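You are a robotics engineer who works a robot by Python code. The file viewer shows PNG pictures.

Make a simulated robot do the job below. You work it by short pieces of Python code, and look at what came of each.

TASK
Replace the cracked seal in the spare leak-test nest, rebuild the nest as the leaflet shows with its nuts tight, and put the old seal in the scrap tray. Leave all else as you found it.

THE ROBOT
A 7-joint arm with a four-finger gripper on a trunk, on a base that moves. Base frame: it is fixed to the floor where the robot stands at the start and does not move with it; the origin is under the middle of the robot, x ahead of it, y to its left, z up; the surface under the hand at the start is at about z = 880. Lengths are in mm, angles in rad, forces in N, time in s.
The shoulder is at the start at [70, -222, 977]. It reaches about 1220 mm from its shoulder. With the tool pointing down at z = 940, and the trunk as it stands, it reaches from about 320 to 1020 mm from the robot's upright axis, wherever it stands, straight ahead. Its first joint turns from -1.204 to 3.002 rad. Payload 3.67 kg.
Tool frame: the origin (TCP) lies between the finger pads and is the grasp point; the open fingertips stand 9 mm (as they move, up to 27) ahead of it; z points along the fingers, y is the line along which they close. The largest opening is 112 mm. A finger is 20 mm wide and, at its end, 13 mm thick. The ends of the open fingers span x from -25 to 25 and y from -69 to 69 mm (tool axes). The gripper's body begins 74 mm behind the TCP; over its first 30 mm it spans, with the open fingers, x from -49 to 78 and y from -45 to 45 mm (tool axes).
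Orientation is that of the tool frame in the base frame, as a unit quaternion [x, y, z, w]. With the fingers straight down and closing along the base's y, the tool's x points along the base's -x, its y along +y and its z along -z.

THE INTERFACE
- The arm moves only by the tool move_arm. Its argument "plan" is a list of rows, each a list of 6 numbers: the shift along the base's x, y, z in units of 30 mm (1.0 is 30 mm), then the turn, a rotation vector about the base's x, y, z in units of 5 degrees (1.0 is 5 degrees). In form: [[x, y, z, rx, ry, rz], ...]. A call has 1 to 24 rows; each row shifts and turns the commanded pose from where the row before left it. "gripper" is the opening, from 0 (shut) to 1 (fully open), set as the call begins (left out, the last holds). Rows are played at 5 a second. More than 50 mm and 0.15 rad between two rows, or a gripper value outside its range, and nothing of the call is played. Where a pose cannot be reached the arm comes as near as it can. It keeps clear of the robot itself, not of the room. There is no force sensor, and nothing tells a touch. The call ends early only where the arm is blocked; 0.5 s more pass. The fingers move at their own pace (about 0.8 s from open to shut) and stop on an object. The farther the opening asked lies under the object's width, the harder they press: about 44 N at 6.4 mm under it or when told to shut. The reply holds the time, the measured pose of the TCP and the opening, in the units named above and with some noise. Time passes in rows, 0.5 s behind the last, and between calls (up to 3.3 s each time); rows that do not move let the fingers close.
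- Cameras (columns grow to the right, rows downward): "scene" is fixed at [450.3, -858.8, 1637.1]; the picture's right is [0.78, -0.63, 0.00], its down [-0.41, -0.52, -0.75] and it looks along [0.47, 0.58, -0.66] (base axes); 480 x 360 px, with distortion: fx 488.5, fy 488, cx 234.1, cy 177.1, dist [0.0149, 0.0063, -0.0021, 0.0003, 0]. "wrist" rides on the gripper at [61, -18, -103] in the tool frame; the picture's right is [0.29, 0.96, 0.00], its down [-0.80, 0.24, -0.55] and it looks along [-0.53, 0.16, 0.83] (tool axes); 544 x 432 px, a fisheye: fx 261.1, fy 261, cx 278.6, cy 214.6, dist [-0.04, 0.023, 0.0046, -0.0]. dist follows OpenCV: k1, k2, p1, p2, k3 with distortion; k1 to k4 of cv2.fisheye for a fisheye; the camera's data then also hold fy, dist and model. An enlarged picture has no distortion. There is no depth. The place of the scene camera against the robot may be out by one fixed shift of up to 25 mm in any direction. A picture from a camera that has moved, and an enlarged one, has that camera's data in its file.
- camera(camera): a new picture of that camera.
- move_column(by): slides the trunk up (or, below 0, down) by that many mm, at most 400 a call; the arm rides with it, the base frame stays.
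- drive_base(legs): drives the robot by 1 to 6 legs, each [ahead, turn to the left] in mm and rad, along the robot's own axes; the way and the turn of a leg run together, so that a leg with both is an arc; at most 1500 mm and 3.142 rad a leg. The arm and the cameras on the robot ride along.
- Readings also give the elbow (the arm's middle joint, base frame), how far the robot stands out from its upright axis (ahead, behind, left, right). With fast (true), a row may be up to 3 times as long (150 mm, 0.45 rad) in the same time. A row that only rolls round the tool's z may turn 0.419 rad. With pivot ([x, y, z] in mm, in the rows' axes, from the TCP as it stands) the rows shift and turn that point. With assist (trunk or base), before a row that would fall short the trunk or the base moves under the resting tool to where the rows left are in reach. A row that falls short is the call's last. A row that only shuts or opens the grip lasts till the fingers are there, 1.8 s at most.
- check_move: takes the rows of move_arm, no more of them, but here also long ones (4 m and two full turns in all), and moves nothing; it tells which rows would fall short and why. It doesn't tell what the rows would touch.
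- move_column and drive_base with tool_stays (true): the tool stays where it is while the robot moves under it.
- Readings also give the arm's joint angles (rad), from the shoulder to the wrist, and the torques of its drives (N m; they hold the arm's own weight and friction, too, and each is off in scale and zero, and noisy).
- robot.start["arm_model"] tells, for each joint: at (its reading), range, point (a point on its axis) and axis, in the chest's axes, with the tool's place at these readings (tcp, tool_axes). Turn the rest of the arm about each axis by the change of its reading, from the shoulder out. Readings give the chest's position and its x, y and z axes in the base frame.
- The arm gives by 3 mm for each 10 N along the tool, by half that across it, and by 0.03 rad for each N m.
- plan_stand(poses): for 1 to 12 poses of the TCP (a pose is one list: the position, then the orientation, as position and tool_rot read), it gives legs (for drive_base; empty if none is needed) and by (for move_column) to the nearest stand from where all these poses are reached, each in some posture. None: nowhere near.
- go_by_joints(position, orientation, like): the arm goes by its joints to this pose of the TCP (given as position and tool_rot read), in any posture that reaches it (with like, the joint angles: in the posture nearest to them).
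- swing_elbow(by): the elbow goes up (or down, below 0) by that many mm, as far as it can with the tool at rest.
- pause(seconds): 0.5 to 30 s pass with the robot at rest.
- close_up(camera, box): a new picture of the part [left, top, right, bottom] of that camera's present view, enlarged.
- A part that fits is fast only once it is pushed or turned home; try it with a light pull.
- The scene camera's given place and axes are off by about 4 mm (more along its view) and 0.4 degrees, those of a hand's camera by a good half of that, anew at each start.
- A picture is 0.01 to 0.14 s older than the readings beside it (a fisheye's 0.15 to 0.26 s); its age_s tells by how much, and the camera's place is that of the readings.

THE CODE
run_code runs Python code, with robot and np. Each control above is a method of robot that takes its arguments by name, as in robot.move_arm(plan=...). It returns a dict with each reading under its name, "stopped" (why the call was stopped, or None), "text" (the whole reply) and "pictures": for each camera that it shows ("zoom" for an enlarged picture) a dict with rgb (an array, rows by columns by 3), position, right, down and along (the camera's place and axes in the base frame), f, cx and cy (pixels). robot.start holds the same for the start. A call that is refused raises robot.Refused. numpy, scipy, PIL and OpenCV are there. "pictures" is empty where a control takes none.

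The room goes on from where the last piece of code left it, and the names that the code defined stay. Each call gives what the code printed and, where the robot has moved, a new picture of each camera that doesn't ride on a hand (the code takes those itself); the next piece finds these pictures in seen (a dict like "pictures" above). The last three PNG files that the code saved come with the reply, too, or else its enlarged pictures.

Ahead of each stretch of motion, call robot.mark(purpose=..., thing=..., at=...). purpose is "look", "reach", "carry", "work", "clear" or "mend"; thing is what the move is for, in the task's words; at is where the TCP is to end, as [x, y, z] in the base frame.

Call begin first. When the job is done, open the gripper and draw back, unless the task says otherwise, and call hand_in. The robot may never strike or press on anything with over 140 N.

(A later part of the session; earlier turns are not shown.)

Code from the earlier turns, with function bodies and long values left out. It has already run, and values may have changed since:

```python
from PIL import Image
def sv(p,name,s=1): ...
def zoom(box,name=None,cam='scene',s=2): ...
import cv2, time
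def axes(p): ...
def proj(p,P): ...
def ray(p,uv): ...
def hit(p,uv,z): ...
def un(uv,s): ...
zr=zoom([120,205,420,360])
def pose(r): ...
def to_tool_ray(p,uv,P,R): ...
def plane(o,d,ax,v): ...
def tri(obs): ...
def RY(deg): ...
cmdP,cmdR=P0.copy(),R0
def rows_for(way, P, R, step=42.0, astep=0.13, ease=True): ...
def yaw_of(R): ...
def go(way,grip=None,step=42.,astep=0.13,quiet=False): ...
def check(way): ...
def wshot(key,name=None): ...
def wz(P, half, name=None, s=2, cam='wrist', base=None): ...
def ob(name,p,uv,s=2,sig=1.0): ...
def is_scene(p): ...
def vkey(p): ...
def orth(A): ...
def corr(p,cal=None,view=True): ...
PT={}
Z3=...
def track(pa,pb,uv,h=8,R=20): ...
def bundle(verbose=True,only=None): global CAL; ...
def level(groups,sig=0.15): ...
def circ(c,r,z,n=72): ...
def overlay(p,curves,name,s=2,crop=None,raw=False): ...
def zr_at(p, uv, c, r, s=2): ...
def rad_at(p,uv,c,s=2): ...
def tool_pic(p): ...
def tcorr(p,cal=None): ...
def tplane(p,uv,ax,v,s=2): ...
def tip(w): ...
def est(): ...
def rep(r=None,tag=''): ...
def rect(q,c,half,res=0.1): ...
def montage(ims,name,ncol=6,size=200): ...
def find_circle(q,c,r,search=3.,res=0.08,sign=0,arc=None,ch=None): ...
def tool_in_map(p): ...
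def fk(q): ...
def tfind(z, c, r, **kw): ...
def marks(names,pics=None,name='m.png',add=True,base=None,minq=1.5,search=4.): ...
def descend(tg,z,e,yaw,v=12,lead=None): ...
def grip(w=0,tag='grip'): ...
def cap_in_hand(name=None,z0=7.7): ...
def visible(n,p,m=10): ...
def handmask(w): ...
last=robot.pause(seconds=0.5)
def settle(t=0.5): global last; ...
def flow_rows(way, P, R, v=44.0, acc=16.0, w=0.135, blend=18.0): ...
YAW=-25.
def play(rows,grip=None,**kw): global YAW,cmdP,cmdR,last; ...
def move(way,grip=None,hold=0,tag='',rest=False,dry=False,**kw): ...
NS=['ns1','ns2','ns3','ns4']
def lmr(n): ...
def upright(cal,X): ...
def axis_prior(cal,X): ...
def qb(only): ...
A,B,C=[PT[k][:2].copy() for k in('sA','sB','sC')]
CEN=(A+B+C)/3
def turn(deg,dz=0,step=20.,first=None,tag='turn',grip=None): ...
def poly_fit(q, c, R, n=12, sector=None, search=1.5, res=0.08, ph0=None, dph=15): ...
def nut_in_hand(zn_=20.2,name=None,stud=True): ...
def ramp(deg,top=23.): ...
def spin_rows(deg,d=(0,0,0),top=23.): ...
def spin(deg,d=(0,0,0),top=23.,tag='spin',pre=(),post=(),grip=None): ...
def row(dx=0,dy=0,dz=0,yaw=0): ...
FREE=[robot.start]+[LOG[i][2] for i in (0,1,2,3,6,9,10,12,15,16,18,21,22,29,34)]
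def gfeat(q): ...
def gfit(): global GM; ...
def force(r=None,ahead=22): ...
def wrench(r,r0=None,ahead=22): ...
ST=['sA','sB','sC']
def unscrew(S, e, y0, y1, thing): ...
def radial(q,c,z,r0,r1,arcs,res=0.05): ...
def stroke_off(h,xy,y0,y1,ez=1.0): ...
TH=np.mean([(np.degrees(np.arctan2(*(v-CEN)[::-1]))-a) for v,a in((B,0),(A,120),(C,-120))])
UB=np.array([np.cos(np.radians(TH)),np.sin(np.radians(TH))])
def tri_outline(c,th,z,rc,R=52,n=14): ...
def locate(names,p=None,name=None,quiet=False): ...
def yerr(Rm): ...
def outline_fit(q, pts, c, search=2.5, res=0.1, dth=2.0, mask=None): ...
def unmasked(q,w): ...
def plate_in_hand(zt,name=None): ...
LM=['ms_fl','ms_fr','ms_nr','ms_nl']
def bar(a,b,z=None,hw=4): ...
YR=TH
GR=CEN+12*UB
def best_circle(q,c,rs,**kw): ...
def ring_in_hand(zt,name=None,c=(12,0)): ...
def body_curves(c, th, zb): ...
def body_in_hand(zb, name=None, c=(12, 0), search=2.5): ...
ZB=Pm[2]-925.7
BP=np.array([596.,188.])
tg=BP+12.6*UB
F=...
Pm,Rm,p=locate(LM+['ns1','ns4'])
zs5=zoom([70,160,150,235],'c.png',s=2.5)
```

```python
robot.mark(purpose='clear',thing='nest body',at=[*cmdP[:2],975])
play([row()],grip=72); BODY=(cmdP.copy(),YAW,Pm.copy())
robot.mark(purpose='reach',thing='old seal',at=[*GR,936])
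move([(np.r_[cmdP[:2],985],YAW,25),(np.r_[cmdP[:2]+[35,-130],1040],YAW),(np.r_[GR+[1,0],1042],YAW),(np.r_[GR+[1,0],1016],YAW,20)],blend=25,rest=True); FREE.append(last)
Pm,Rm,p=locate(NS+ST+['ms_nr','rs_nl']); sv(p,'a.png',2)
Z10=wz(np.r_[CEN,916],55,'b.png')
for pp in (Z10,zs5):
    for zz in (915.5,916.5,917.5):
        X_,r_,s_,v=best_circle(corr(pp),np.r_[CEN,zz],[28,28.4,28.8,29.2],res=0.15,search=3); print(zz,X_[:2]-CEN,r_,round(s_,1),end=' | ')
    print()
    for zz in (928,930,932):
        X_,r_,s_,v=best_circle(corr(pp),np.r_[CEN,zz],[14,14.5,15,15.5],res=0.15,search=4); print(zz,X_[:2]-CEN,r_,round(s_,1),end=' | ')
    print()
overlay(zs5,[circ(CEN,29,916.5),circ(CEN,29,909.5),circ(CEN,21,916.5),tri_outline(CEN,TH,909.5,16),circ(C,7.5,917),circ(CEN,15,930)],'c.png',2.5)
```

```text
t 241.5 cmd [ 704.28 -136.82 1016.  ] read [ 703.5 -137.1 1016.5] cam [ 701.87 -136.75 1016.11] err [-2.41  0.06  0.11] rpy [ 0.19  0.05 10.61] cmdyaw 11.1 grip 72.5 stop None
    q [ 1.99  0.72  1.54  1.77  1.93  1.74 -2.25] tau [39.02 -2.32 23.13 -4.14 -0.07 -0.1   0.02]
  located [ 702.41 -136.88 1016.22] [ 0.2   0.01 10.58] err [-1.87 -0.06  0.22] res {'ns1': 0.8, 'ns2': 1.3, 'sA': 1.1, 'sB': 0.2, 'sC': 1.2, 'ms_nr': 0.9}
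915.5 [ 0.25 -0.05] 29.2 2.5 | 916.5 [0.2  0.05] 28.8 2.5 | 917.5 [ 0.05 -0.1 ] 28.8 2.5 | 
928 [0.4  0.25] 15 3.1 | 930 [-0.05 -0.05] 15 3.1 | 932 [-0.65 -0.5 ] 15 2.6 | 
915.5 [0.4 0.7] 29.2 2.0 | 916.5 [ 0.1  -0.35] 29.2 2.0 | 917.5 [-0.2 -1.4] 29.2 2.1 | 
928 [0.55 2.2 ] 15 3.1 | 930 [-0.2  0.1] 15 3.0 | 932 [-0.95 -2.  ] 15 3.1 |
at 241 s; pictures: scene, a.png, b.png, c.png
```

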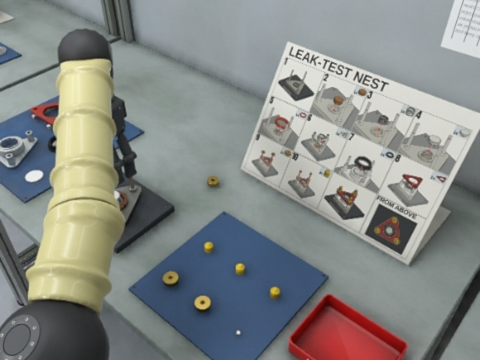

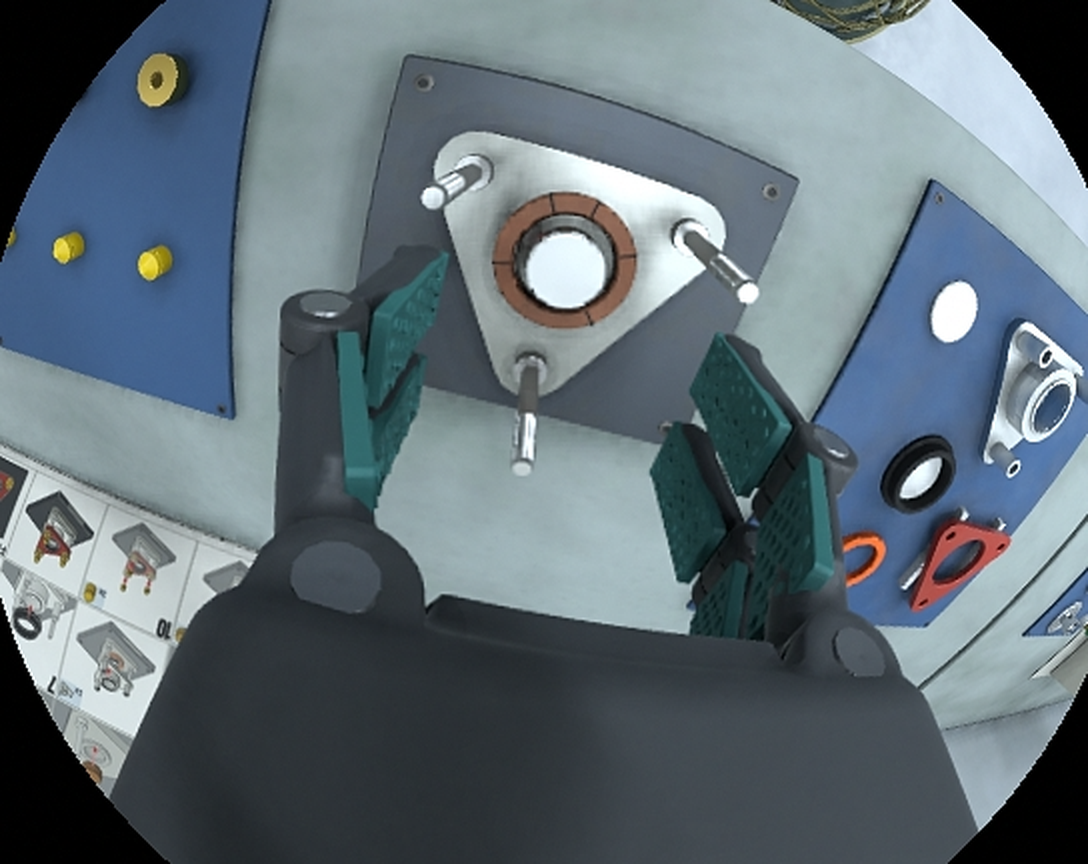

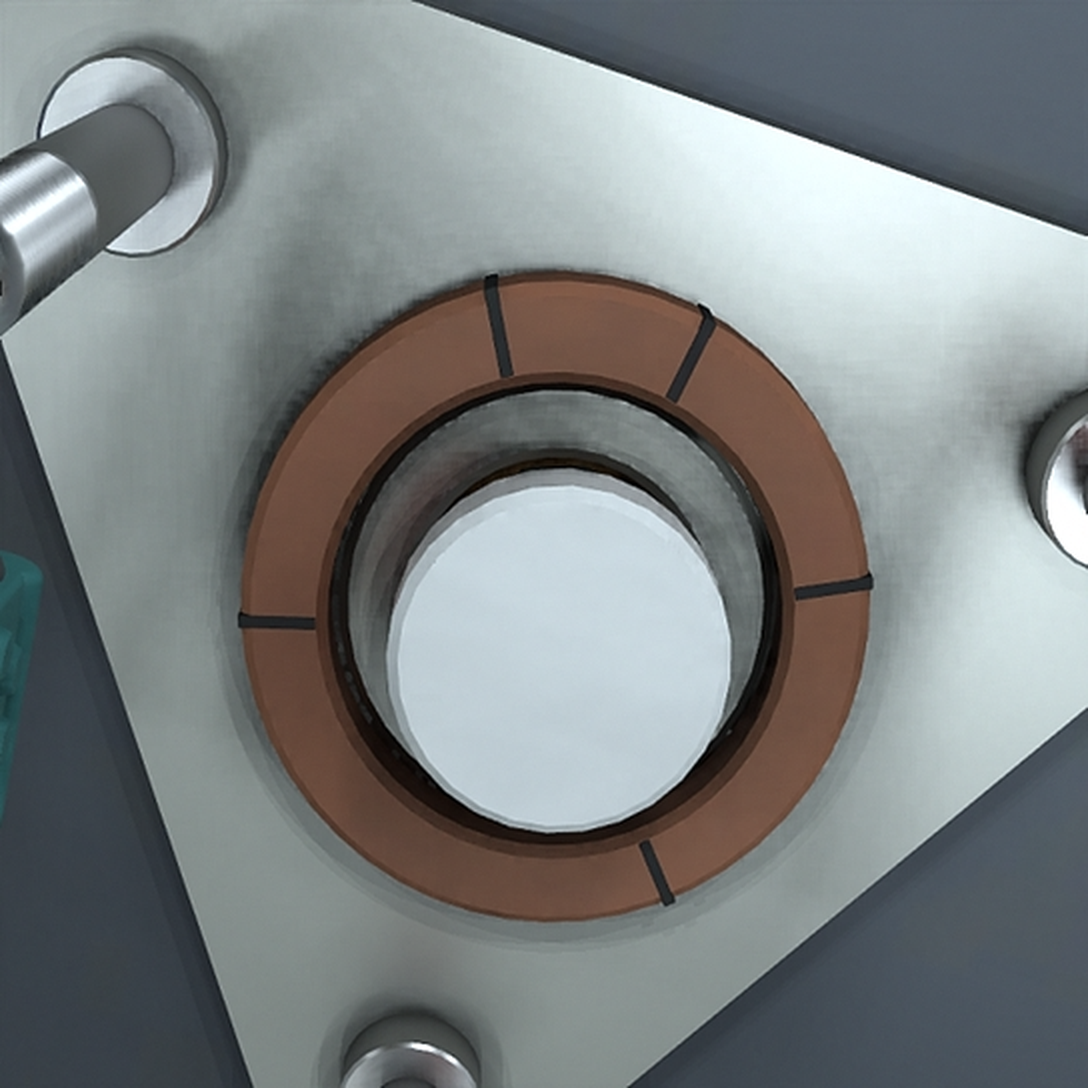

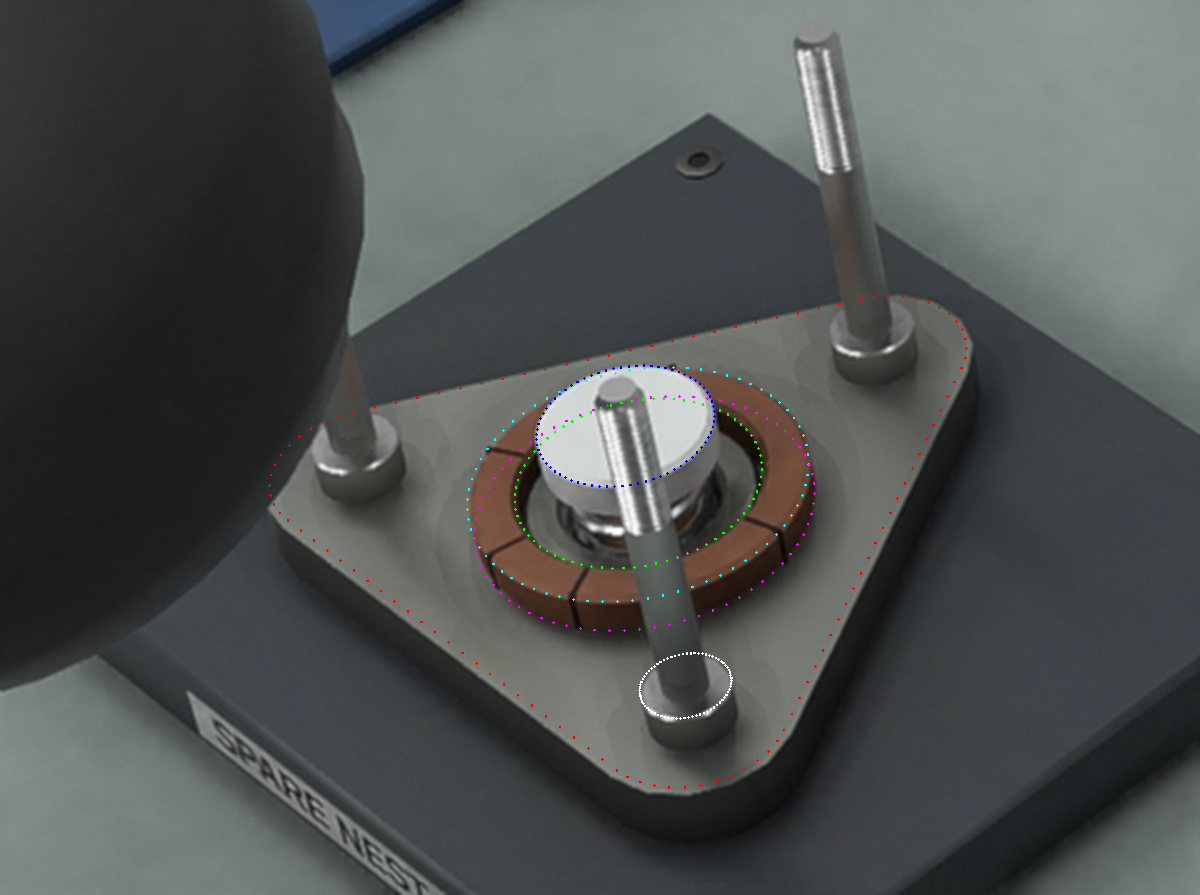

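```python
e=Pm-cmdP
move([(np.r_[GR,1004]-e,YAW,18),(np.r_[GR,945]-e,YAW,18),(np.r_[GR,935]-e,YAW,5)],blend=4,grip=68); print(force())
grip(53.5); settle(); print(force())
Pm,Rm,p=locate(NS+ST+['ms_nr']); sv(p,'a.png',2)
def seal_in_hand(zt,name=None,c=(12,0)):
    z=zoom([190,80,390,280],None,'wrist'); X,r_,s_,v=best_circle(tcorr(z),np.r_[c,zt],[21.6,21.9,22.2],res=0.12,search=3.5)
    X2,r2,s2,v=best_circle(tcorr(z),np.r_[c,zt+1],[28.7,29,29.3],res=0.15,search=3.5)
    print('  seal in hand: inner',X,r_,round(s_,1),'outer',X2,r2,round(s2,1))
    if name: overlay(tcorr(z),[circ(X,r_,zt),circ(X2,r2,zt+1)],name,2,raw=True)
    return X2
ZSL=Pm[2]-917; seal_in_hand(ZSL,'b.png'); print(Rm.inv().apply(np.r_[CEN,917]-Pm))
```

```text
t 243.2 cmd [ 705.14 -136.76  934.78] read [ 704.7 -138.6  934.9] cam [ 704.44 -137.02  935.53] err [-0.7  -0.26  0.76] rpy [ 0.19  0.03 10.55] cmdyaw 11.1 grip 67.3 stop None
    q [ 1.92  0.74  1.48  1.84  1.86  1.64 -2.23] tau [39.11 -1.48 23.73 -3.24 -0.08 -0.09  0.11]
[-0.19  0.04  0.08  0.08]
grip width 56.2 wrench [-0.03  0.56  1.6   0.12]
[-0.27  0.54  2.1   0.  ]
  located [ 703.67 -136.04  935.89] [-0.12 -0.27 10.62] err [-1.47  0.72  1.12] res {'ns1': 0.3, 'ns2': 0.9, 'ns3': 0.9, 'sA': 0.6, 'sC': 1.5, 'ms_nr': 1.0}
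  seal in hand: inner [12.12  0.12 18.89] 21.9 2.3 outer [12.1   0.25 19.89] 29 2.2
[12.62 -0.65 18.83]
at 244 s; pictures: scene, a.png, b.png
```

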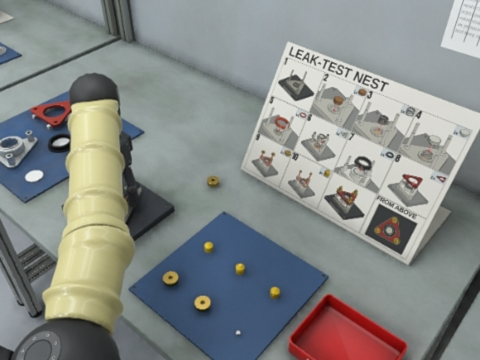

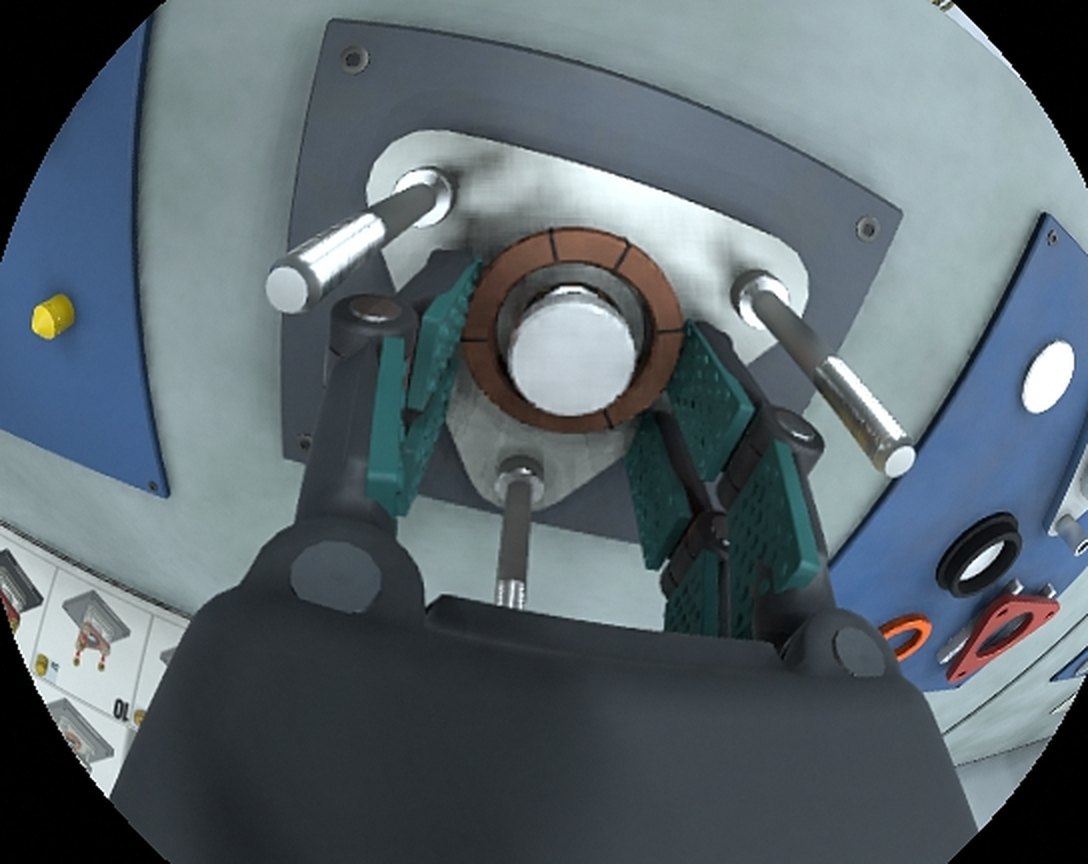

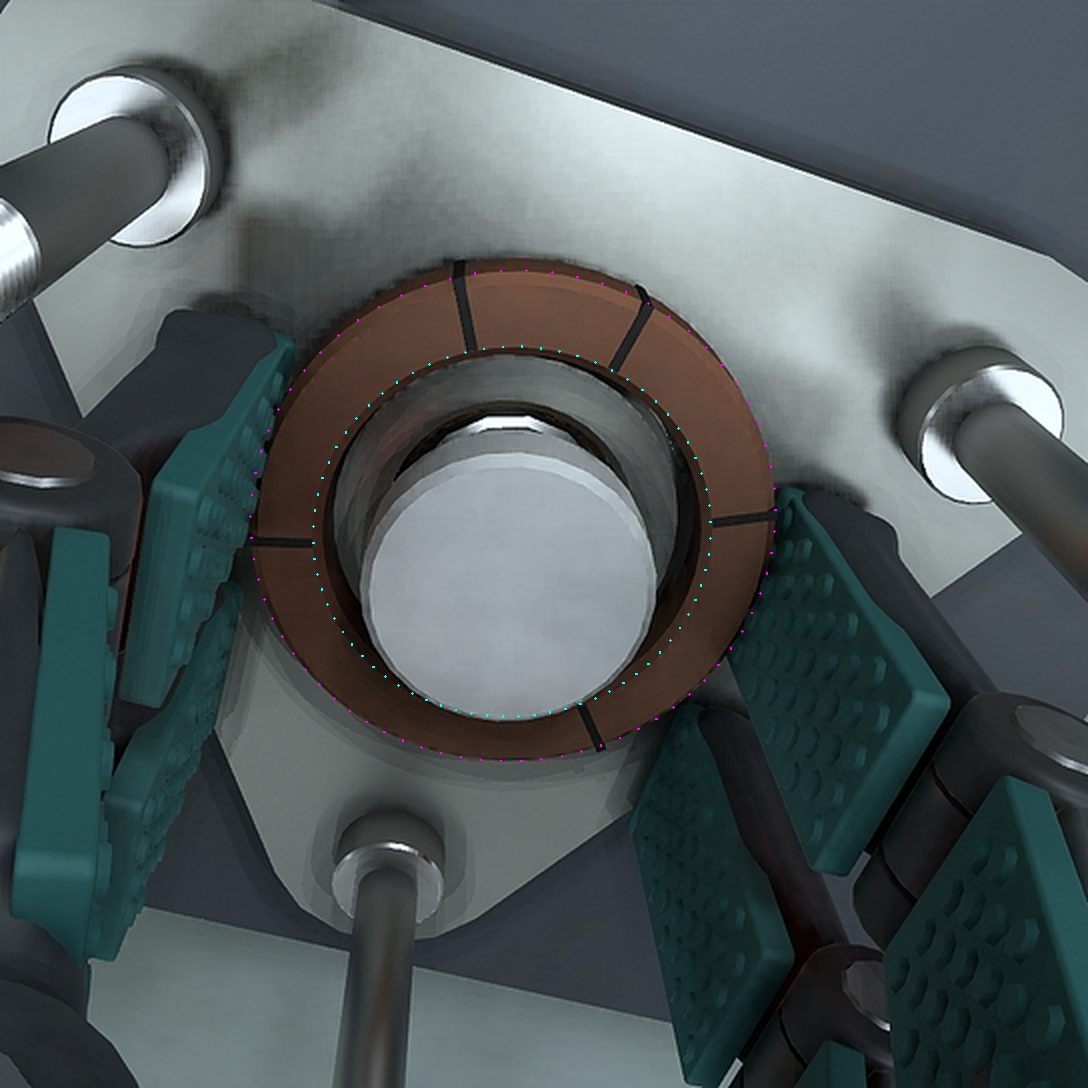

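```python
robot.mark(purpose='carry',thing='old seal',at=[815,-650,912])
move([(cmdP+[0,0,6],YAW,3),(cmdP+[0,0,30],YAW,7)],blend=1); print(force()); seal_in_hand(ZSL); wshot('h','a.png')
q=corr(Z3['pegs']); qs=corr(zr)
for n,uw,us in [('far left',(520,920),(670,500)),('near left',(263,752),(542,650)),('far right',(308,975),(917,660))]:
    print(n,tri([(q,np.array(un(uw,2))+[2.2,-1.2]),(qs,un(us,2))]))
# the tray's near wall, unrolled
c0=tri([(q,np.array(un((263,752),2))+[2.2,-1.2]),(qs,un((542,650),2))])[0]; c1=hit(q,np.array(un((30,828),2))+[2.2,-1.2],c0[2]); print(c0,c1)
t=(c1-c0)/np.linalg.norm(c1-c0); g=np.array([c0+t*a-[0,0,b]-np.r_[UB,0]*2 for b in np.arange(-3,36,.2) for a in np.arange(0,150,.2)])
u=proj(q,g).astype(np.float32).reshape(-1,750,2); Image.fromarray(cv2.remap(q['rgb'],u[...,0],u[...,1],cv2.INTER_CUBIC)).save('b.png')
```

```text
t 246.0 cmd [ 705.14 -136.76  964.78] read [ 704.3 -136.4  965.4] cam [ 704.73 -137.09  966.  ] err [-0.41 -0.33  1.22] rpy [-0.15 -0.23 10.69] cmdyaw 11.1 grip 56.2 stop None
    q [ 1.94  0.73  1.51  1.82  1.88  1.68 -2.23] tau [39.58 -2.33 22.84 -4.5  -0.03 -0.08  0.06]
[-0.29  0.   -0.11  0.05]
  seal in hand: inner [12.12  0.12 18.89] 21.9 1.9 outer [12.1   0.25 19.89] 29 2.5
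far left (array([ 868.44, -575.73,  917.73]), [np.float64(0.65), np.float64(0.65)])
near left (array([ 757.12, -596.06,  916.25]), [np.float64(0.67), np.float64(0.67)])
far right (array([ 894.32, -714.88,  917.52]), [np.float64(0.8), np.float64(0.8)])
[ 757.12 -596.06  916.25] [ 783.5  -737.9   916.25]
at 246 s; pictures: scene, a.png, b.png
```

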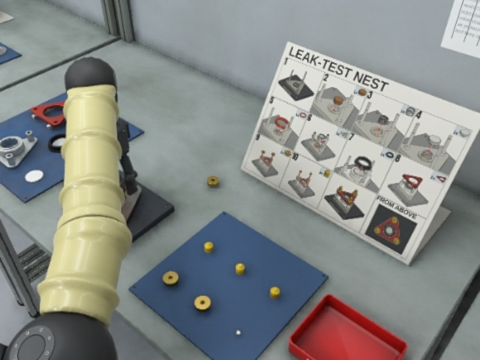

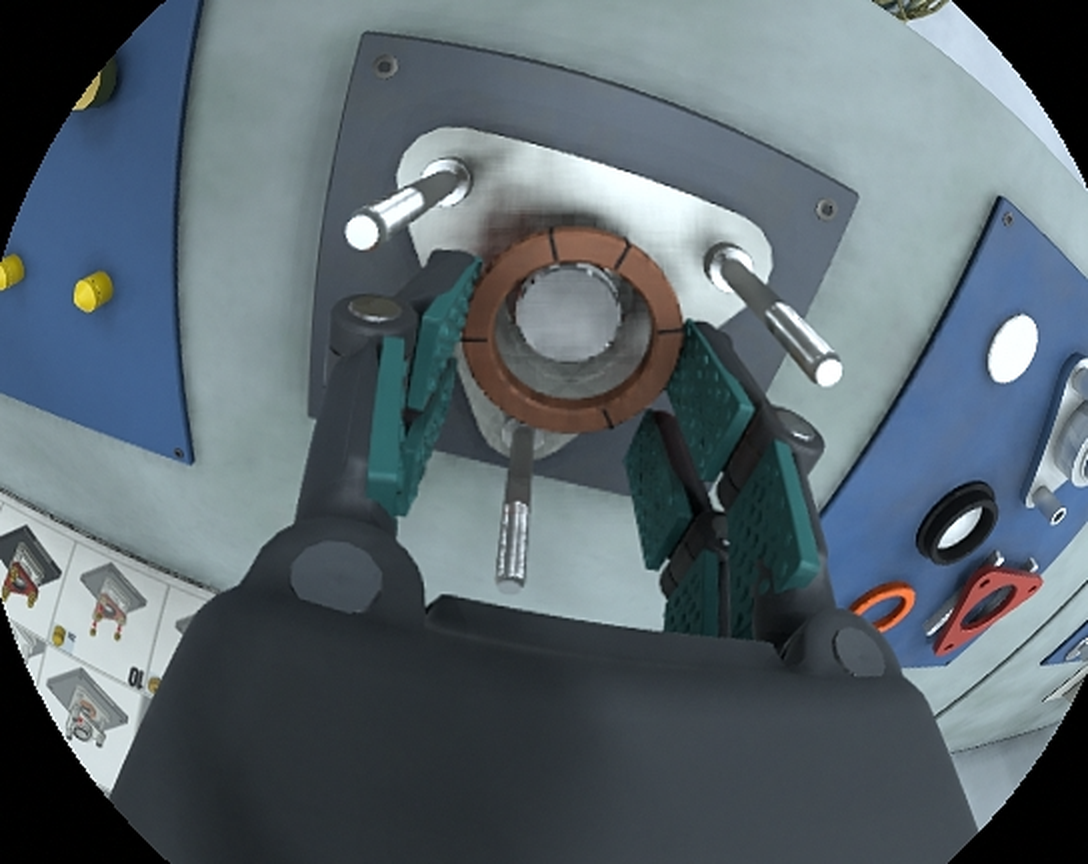

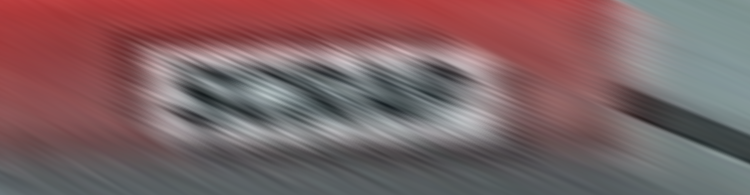

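```python
TC=np.array([826.,-656.]); YT=-15; tg=TC+12*np.array([np.cos(np.radians(YT)),np.sin(np.radians(YT))])
way=[(np.r_[cmdP[:2],1040],YAW,22),(np.r_[cmdP[:2]+[8,-130],1035],3),([745,-560,985],YT)]
check([(np.r_[cmdP[:2],1040],RY(YAW)),([745,-560,985],RY(YT)),(np.r_[tg,960],RY(YT)),(np.r_[tg,910],RY(YT))])
move(way,blend=22,v=38,acc=10); seal_in_hand(ZSL)
p=wshot('h','a.png'); zt_=wz([768,-667,898],45,'b.png')
```

```text
every row is in reach
 t 250.1 cmd [ 745. -560.  985.] read [ 744.9 -561.4  987.7] cam [ 743.33 -560.45  987.69] err [-1.67 -0.45  2.69] rpy [  0.19  -0.21 -15.73] cmdyaw -15.0 grip 56.2 stop None
    q [ 2.06  1.14  1.34  1.48  1.75  1.81 -2.53] tau [ 32.84 -13.97  23.21  -1.12  -0.04  -0.07   0.13]
  seal in hand: inner [12.06  0.66 18.89] 21.6 2.2 outer [12.1   0.1  19.89] 29 2.6
at 250 s; pictures: scene, a.png, b.png
```

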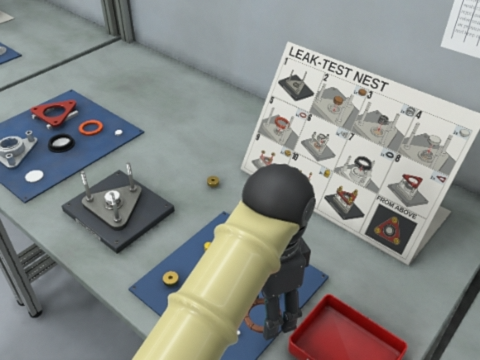

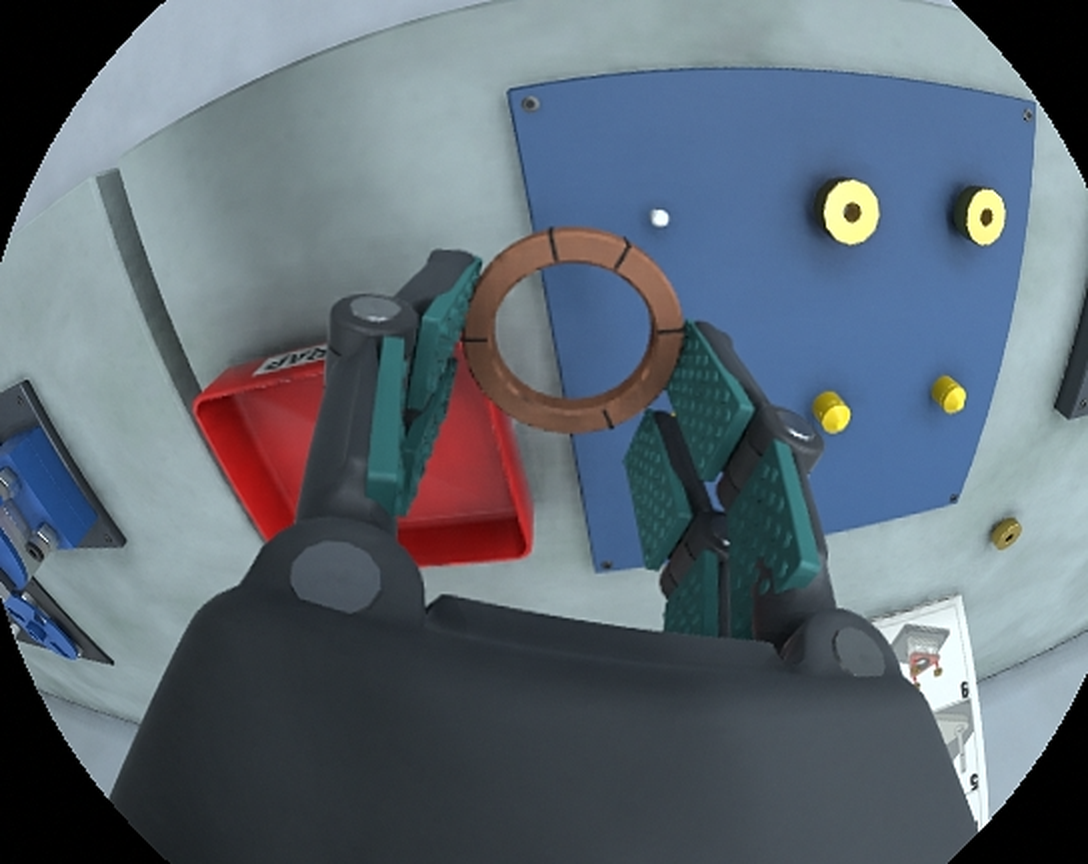

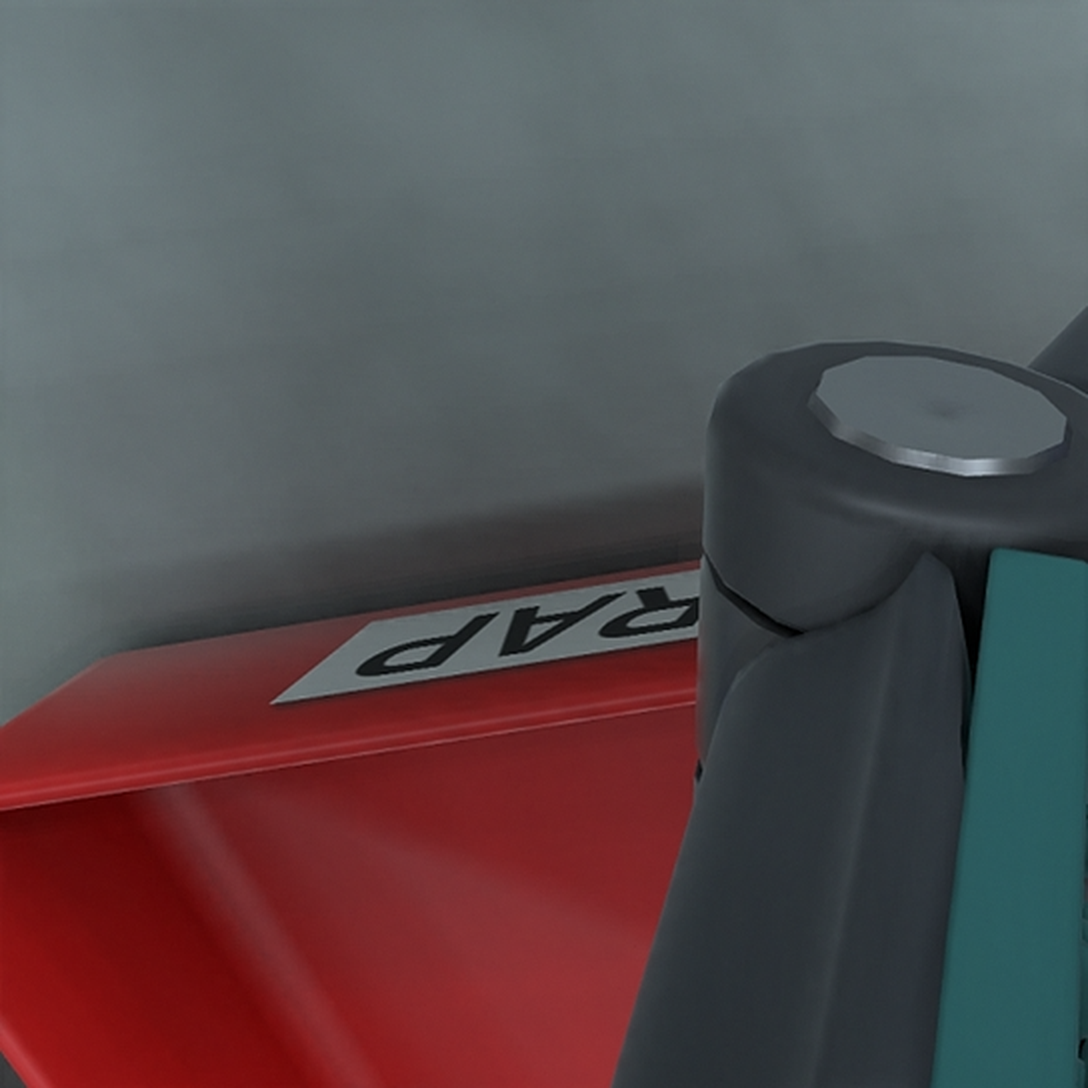

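```python
zs6=zoom([75,165,150,230],'c.png',s=2.5)
tg=TC+4*UB+[1,0]
move([(np.r_[tg,972],YT),(np.r_[tg,920],YT,16),(np.r_[tg,908.5],YT,4)],blend=14,v=34); F=force(); print(F)
if F[2]<1.5 and last['position'][2]>909.5:
    move([(cmdP+[0,0,-1.5],YAW,2)]); print(force())
wshot('h','a.png')
```

```text
t 252.8 cmd [ 830.93 -655.26  908.5 ] read [ 830.5 -655.3  909.2] cam [ 830.92 -655.51  910.55] err [-0.01 -0.24  2.05] rpy [  0.02  -0.32 -15.64] cmdyaw -15.0 grip 56.2 stop None
    q [ 1.92  1.03  1.31  1.11  1.71  1.68 -2.8 ] tau [ 35.49 -10.37  20.58  -0.24   0.15   0.11   0.19]
[ 0.67 -0.95  3.32  0.16]
at 253 s; pictures: scene, c.png, a.png
```

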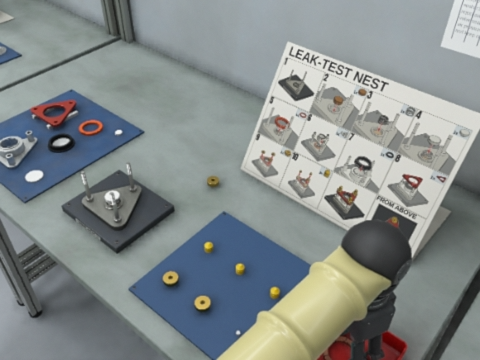

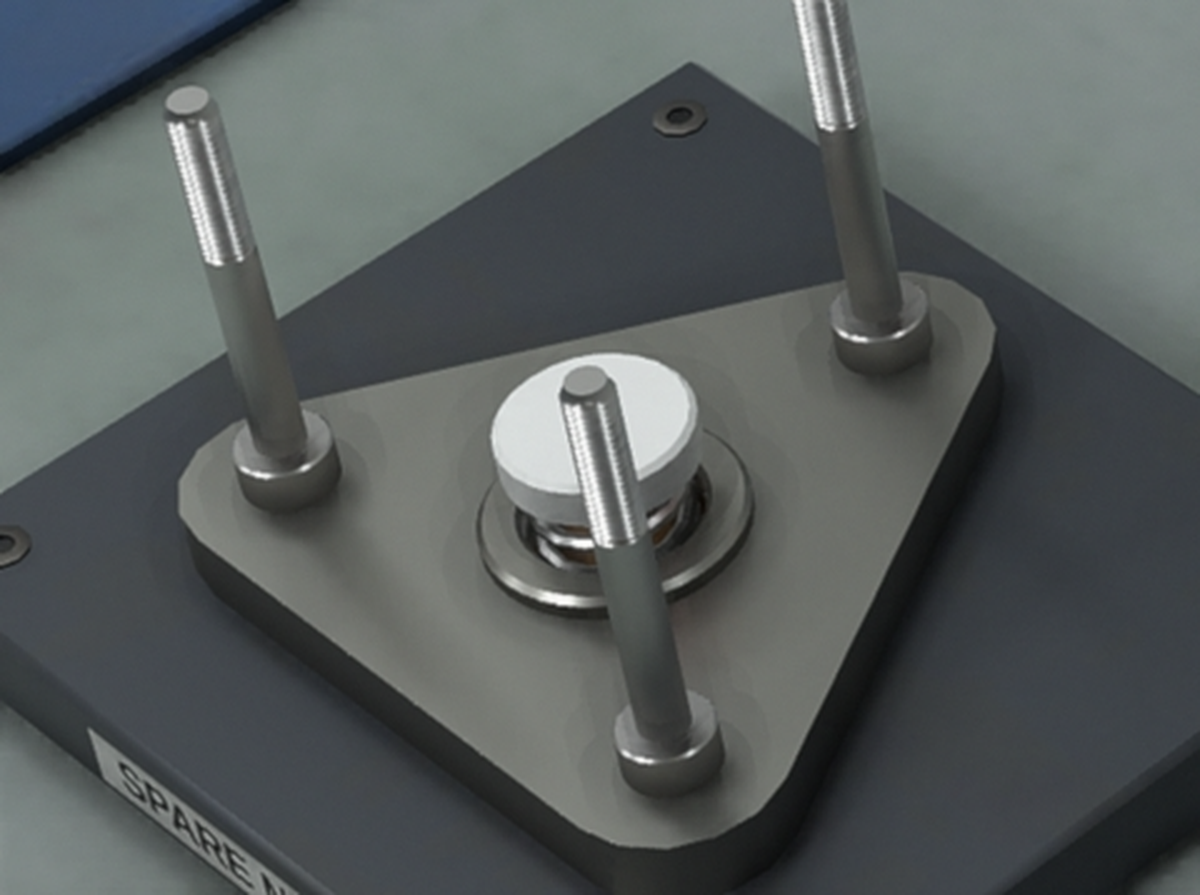

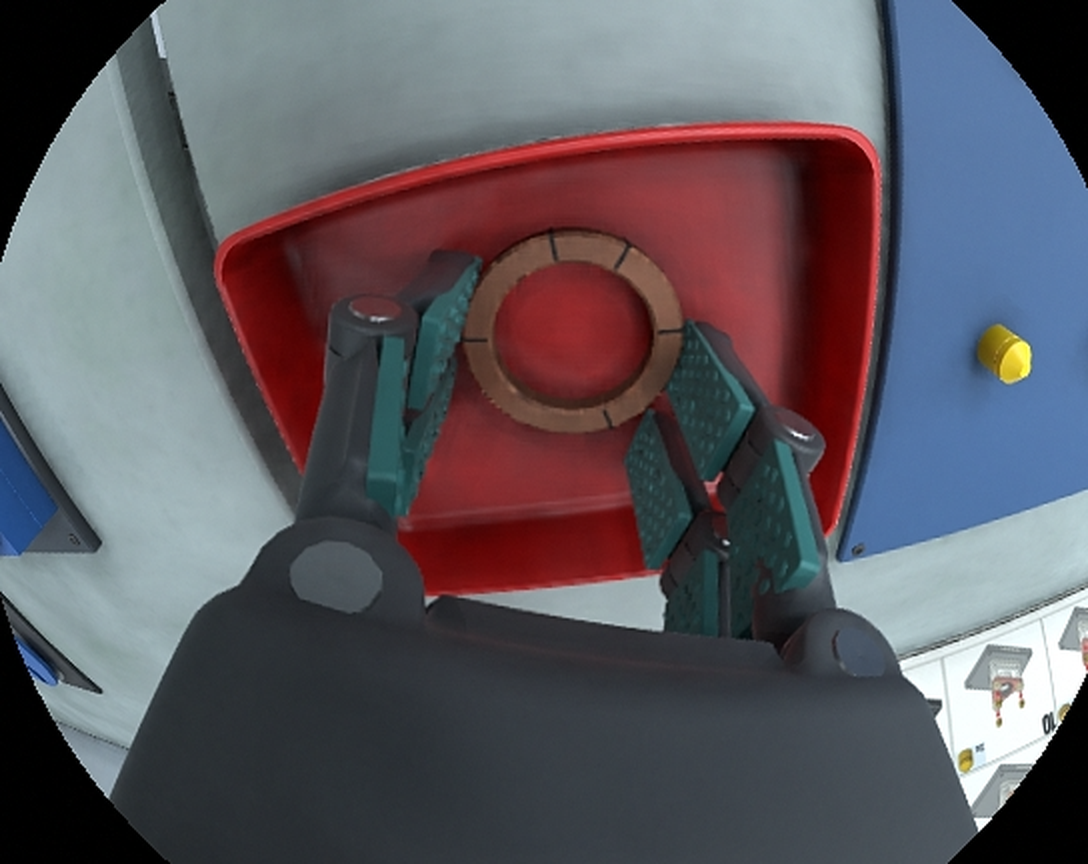

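```python
robot.mark(purpose='clear',thing='old seal',at=[*cmdP[:2],965])
play([row()],grip=70)
SE=np.array([783.5,161.3]); GS=SE+12*UB
robot.mark(purpose='reach',thing='new seal',at=[*GS,912])
way=[(np.r_[cmdP[:2],985],YAW,28),([820,-330,1025],-3),([805,40,1020],YR+.5),(np.r_[GS+[1,0],975],YR+.5),(np.r_[GS+[1,0],942],YR+.5,22)]
move(way,blend=35,v=48,dry=True); move(way,blend=35,v=48,rest=True); FREE.append(last)
Pm,Rm,p=locate(LM+['ns4']); sv(p,'a.png',2)
zz=Pm[2]-893.2; X=seal_in_hand(zz,'b.png'); print(Pm+Rm.apply(X))
zoom([285,285,415,360],'c.png')
```

```text
23 rows, fast False every row is in reach
 t 260.5 cmd [796.29 163.51 942.  ] read [798.5 162.7 944.8] cam [796.41 164.48 945.05] err [0.11 0.97 3.05] rpy [ 0.08  0.07 10.34] cmdyaw 11.1 grip 69.6 stop None
    q [ 1.91  0.14  1.44  1.29  1.92  1.59 -2.19] tau [48.64  6.26 22.05 -3.37 -0.04 -0.08  0.08]
  located [795.19 162.84 944.82] [-0.03  0.11 10.4 ] err [-1.1  -0.67  2.82] res {'ms_fl': 0.4, 'ms_fr': 0.3}
  seal in hand: inner [11.82  0.54 51.62] 21.6 2.0 outer [11.95 -0.05 52.62] 29 3.2
[783.36 160.59 892.22]
at 260 s; pictures: scene, a.png, b.png, c.png
```

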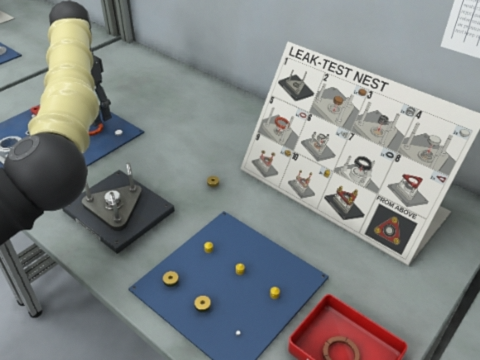

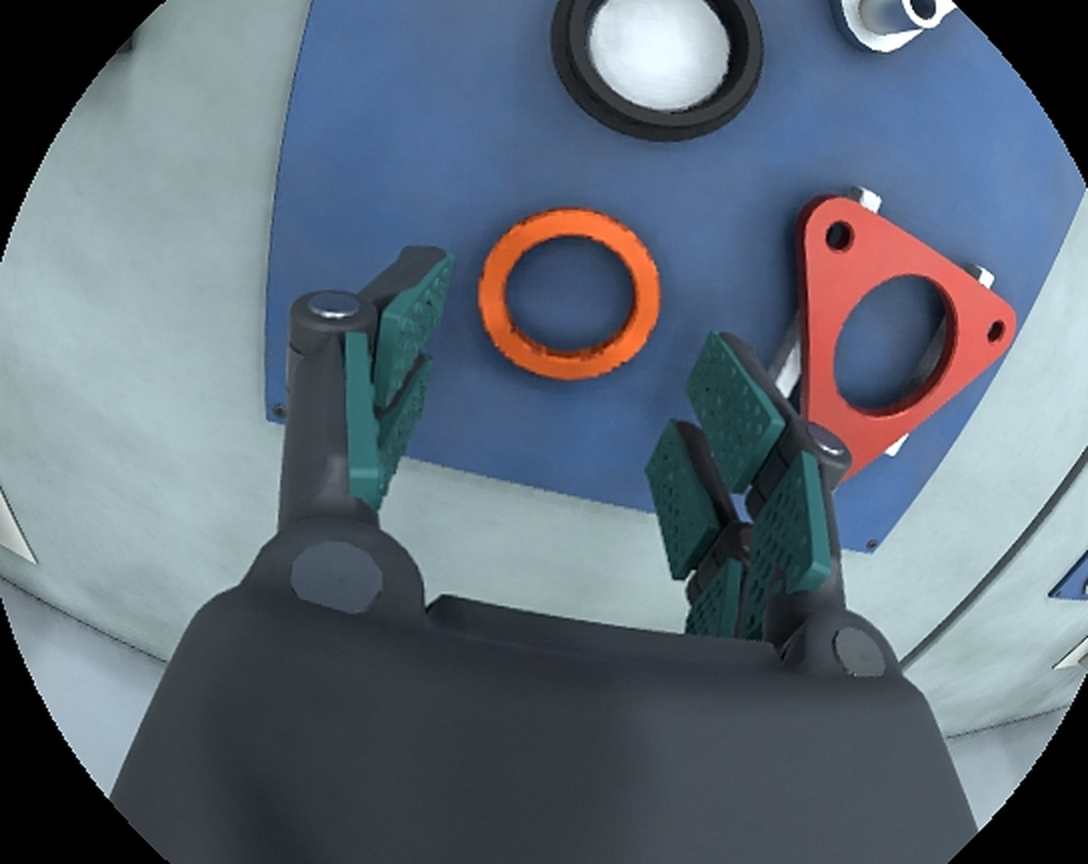

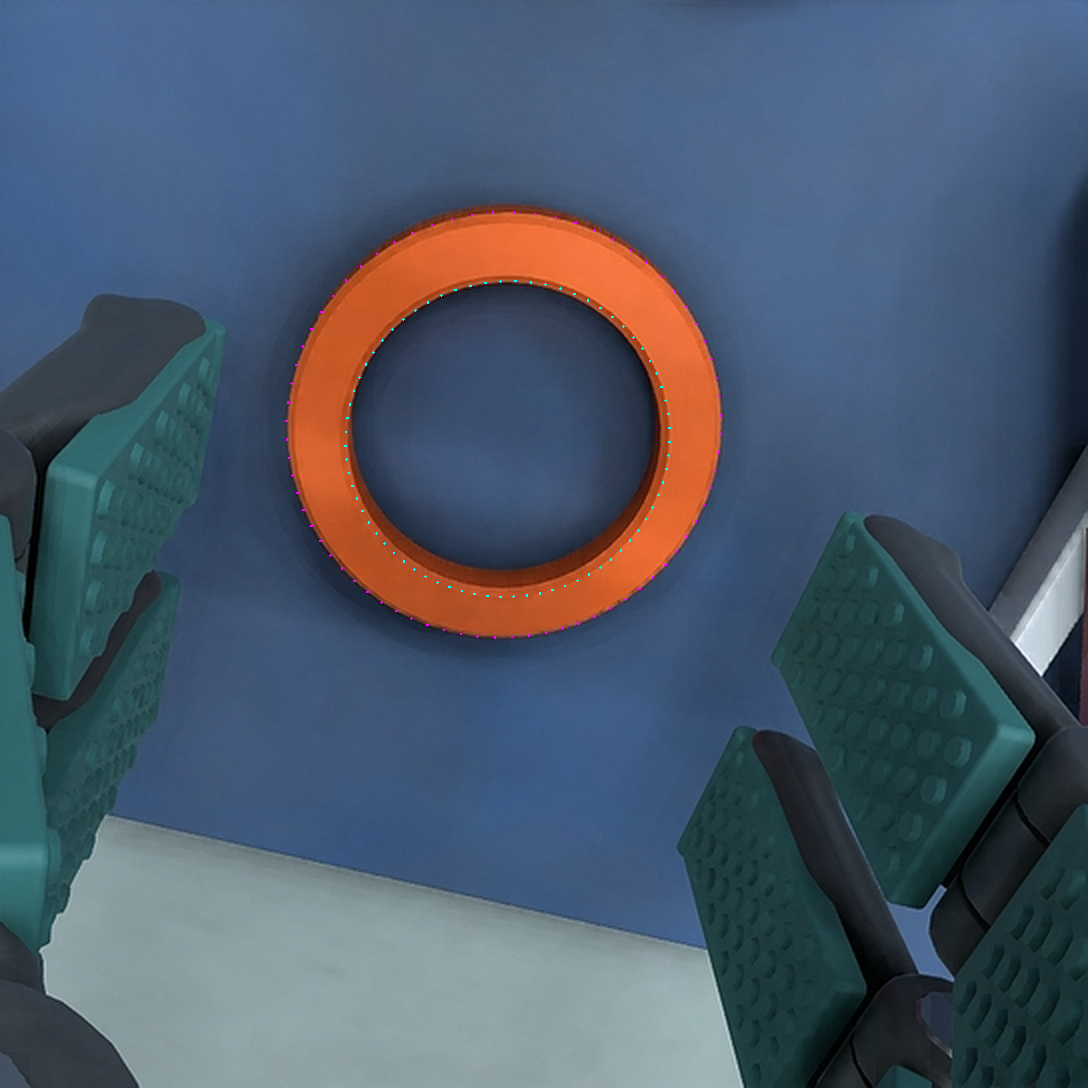

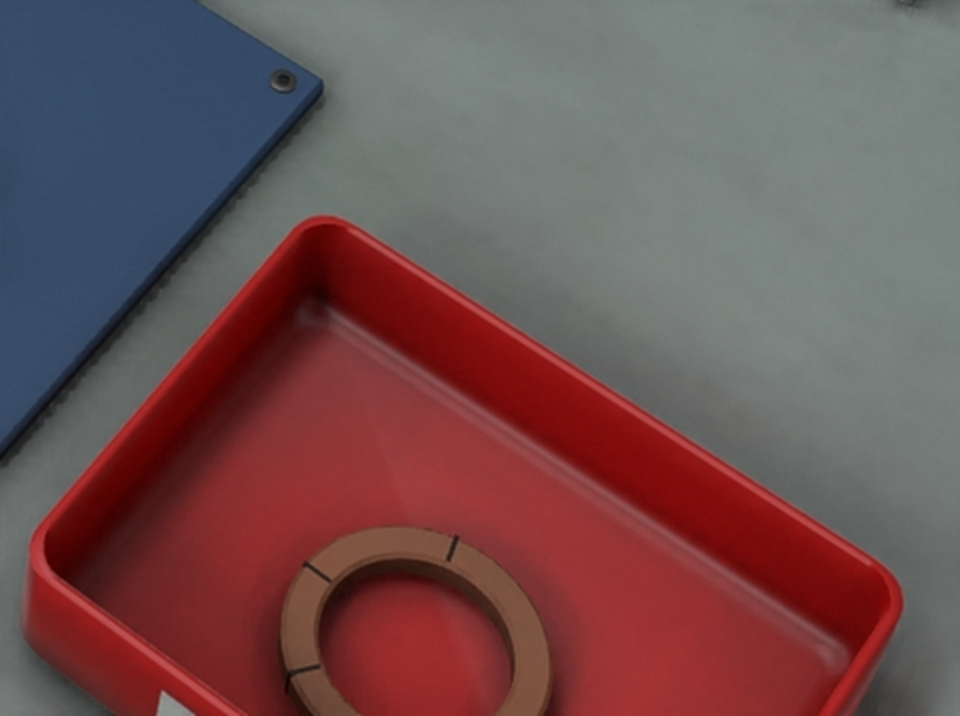

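```python
SE=(Pm+Rm.apply(X))[:2]; GS=SE+12.3*UB
descend(GS,911.8,Pm-cmdP,YR-yerr(Rm),v=8); print(force())
grip(53.5); print(force()); X=seal_in_hand(18.8)
robot.mark(purpose='carry',thing='new seal',at=[*GR,936])
move([(cmdP+[0,0,14],YAW,5)]); X=seal_in_hand(18.8,'b.png'); print(last['grip_width'])
```

```text
t 261.7 cmd [796.55 163.53 908.98] read [796.5 163.8 910.3] cam [795.65 164.74 910.62] err [-0.9   1.21  1.64] rpy [-0.05  0.25 10.69] cmdyaw 11.3 grip 69.6 stop None
    q [ 1.88  0.14  1.43  1.31  1.89  1.55 -2.18] tau [48.6   6.58 22.34 -4.37 -0.12 -0.18  0.  ]
[-0.67 -0.16 -0.48 -0.02]
grip width 57.8 wrench [ 2.22 -0.82  3.08  0.09]
[ 2.22 -0.82  3.08  0.09]
  seal in hand: inner [11.7   0.66 18.8 ] 21.6 2.0 outer [11.8  0.1 19.8] 29 2.8
 t 263.6 cmd [796.55 163.53 922.98] read [796.5 164.4 925.2] cam [795.81 164.01 924.75] err [-0.74  0.49  1.77] rpy [ 0.    0.24 10.77] cmdyaw 11.3 grip 57.8 stop None
    q [ 1.89  0.14  1.43  1.3   1.9   1.57 -2.19] tau [48.65  5.75 21.93 -4.74 -0.1  -0.04  0.  ]
  seal in hand: inner [11.7   0.66 18.8 ] 21.6 2.1 outer [11.8  0.1 19.8] 29 2.8
57.8
at 264 s; pictures: scene, b.png
```

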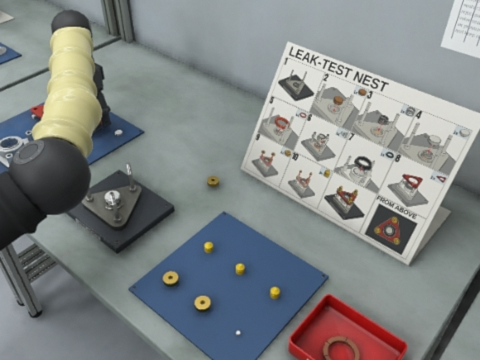

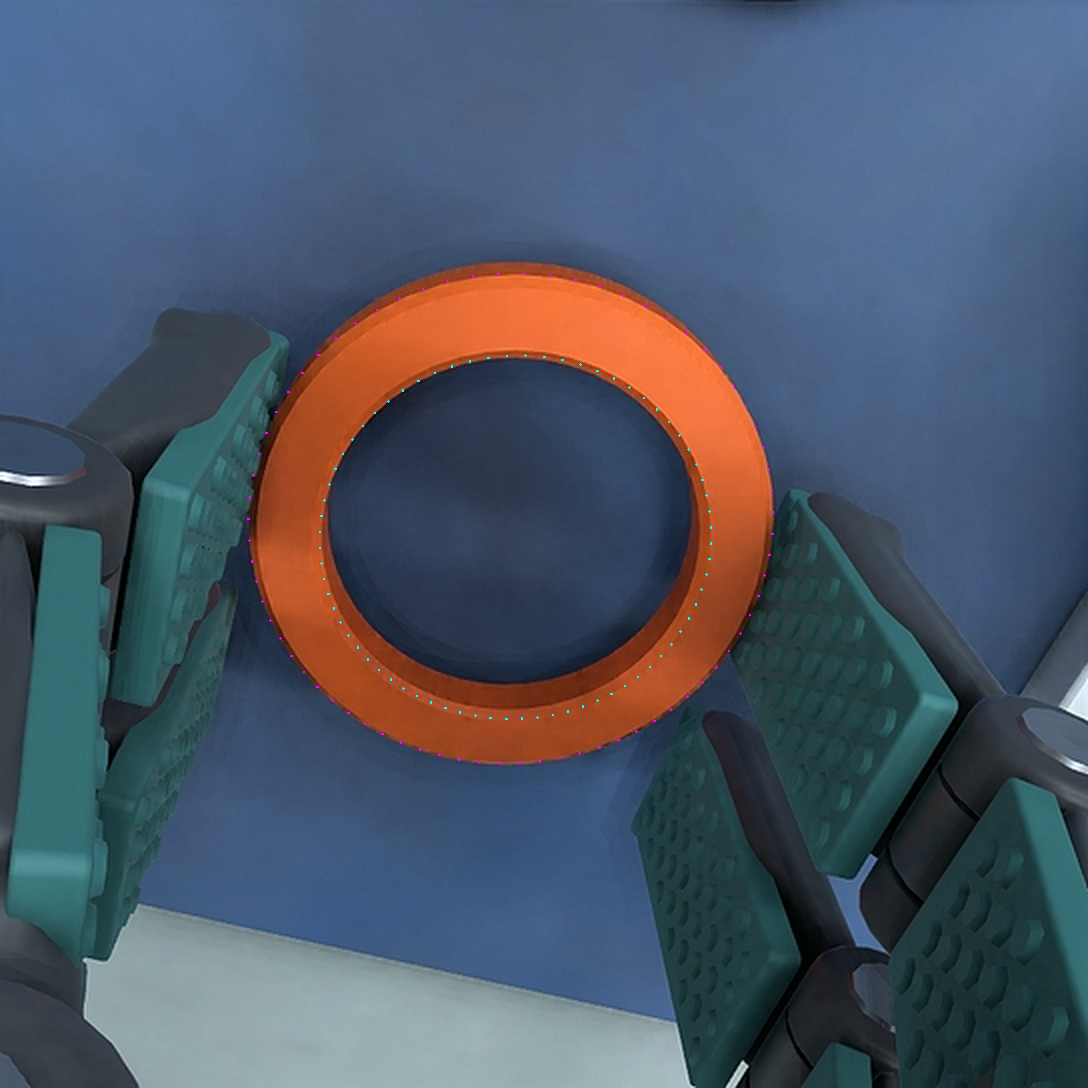

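```python
tg=CEN+12.1*UB+[1.2,0]
move([(np.r_[cmdP[:2]+[-3,-8],985],YAW,30),([750,20,1042],YR+.5),(np.r_[tg,1042],YR+.5,30),(np.r_[tg,1010],YR+.5,16),(np.r_[tg,963],YR+.5,14)],blend=16,v=38,acc=10,rest=True); FREE.append(last); print(force())
Pm,Rm,p=locate(NS+ST+['ms_nr']); sv(p,'a.png',2)
X=seal_in_hand(18.2); print('seal centre - nest',(Pm+Rm.apply(X))[:2]-CEN)
z=zoom([190,80,390,280],None,'wrist'); overlay(z,[circ(CEN,20,911),circ(CEN,15,930)],'b.png',2)
for zz in (910,911,912):
    X_,r_,s_,v=best_circle(corr(zs6),np.r_[CEN,zz],[19.5,19.8,20.1,20.4],res=0.15,search=3,arc=[(150,380)]); print(zz,X_[:2]-CEN,r_,round(s_,1),end=' | ')
```

```text
t 268.3 cmd [ 704.57 -136.8   963.  ] read [ 705.1 -137.3  965.2] cam [ 703.96 -136.32  965.19] err [-0.61  0.48  2.19] rpy [-0.06  0.18 10.72] cmdyaw 11.1 grip 57.8 stop None
    q [ 1.97  0.73  1.46  1.81  1.9   1.66 -2.24] tau [39.21 -1.88 23.   -4.36  0.03  0.03  0.09]
[ 0.2   0.38 -0.07  0.08]
  located [ 703.75 -136.2   964.82] [-0.05  0.17 10.71] err [-0.82  0.6   1.82] res {'ns1': 0.4, 'ns2': 1.0, 'sA': 0.7, 'sB': 0.4, 'sC': 1.4, 'ms_nr': 1.3}
  seal in hand: inner [12.   0.  18.2] 21.9 1.9 outer [12.1  -0.05 19.2 ] 28.7 2.5
seal centre - nest [0.34 0.51]
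910 [0.5  1.85] 20.4 2.1 | 911 [0.2 0.8] 20.4 2.0 | 912 [-0.25 -0.1 ] 20.4 2.0 |
at 268 s; pictures: scene, a.png, b.png
```

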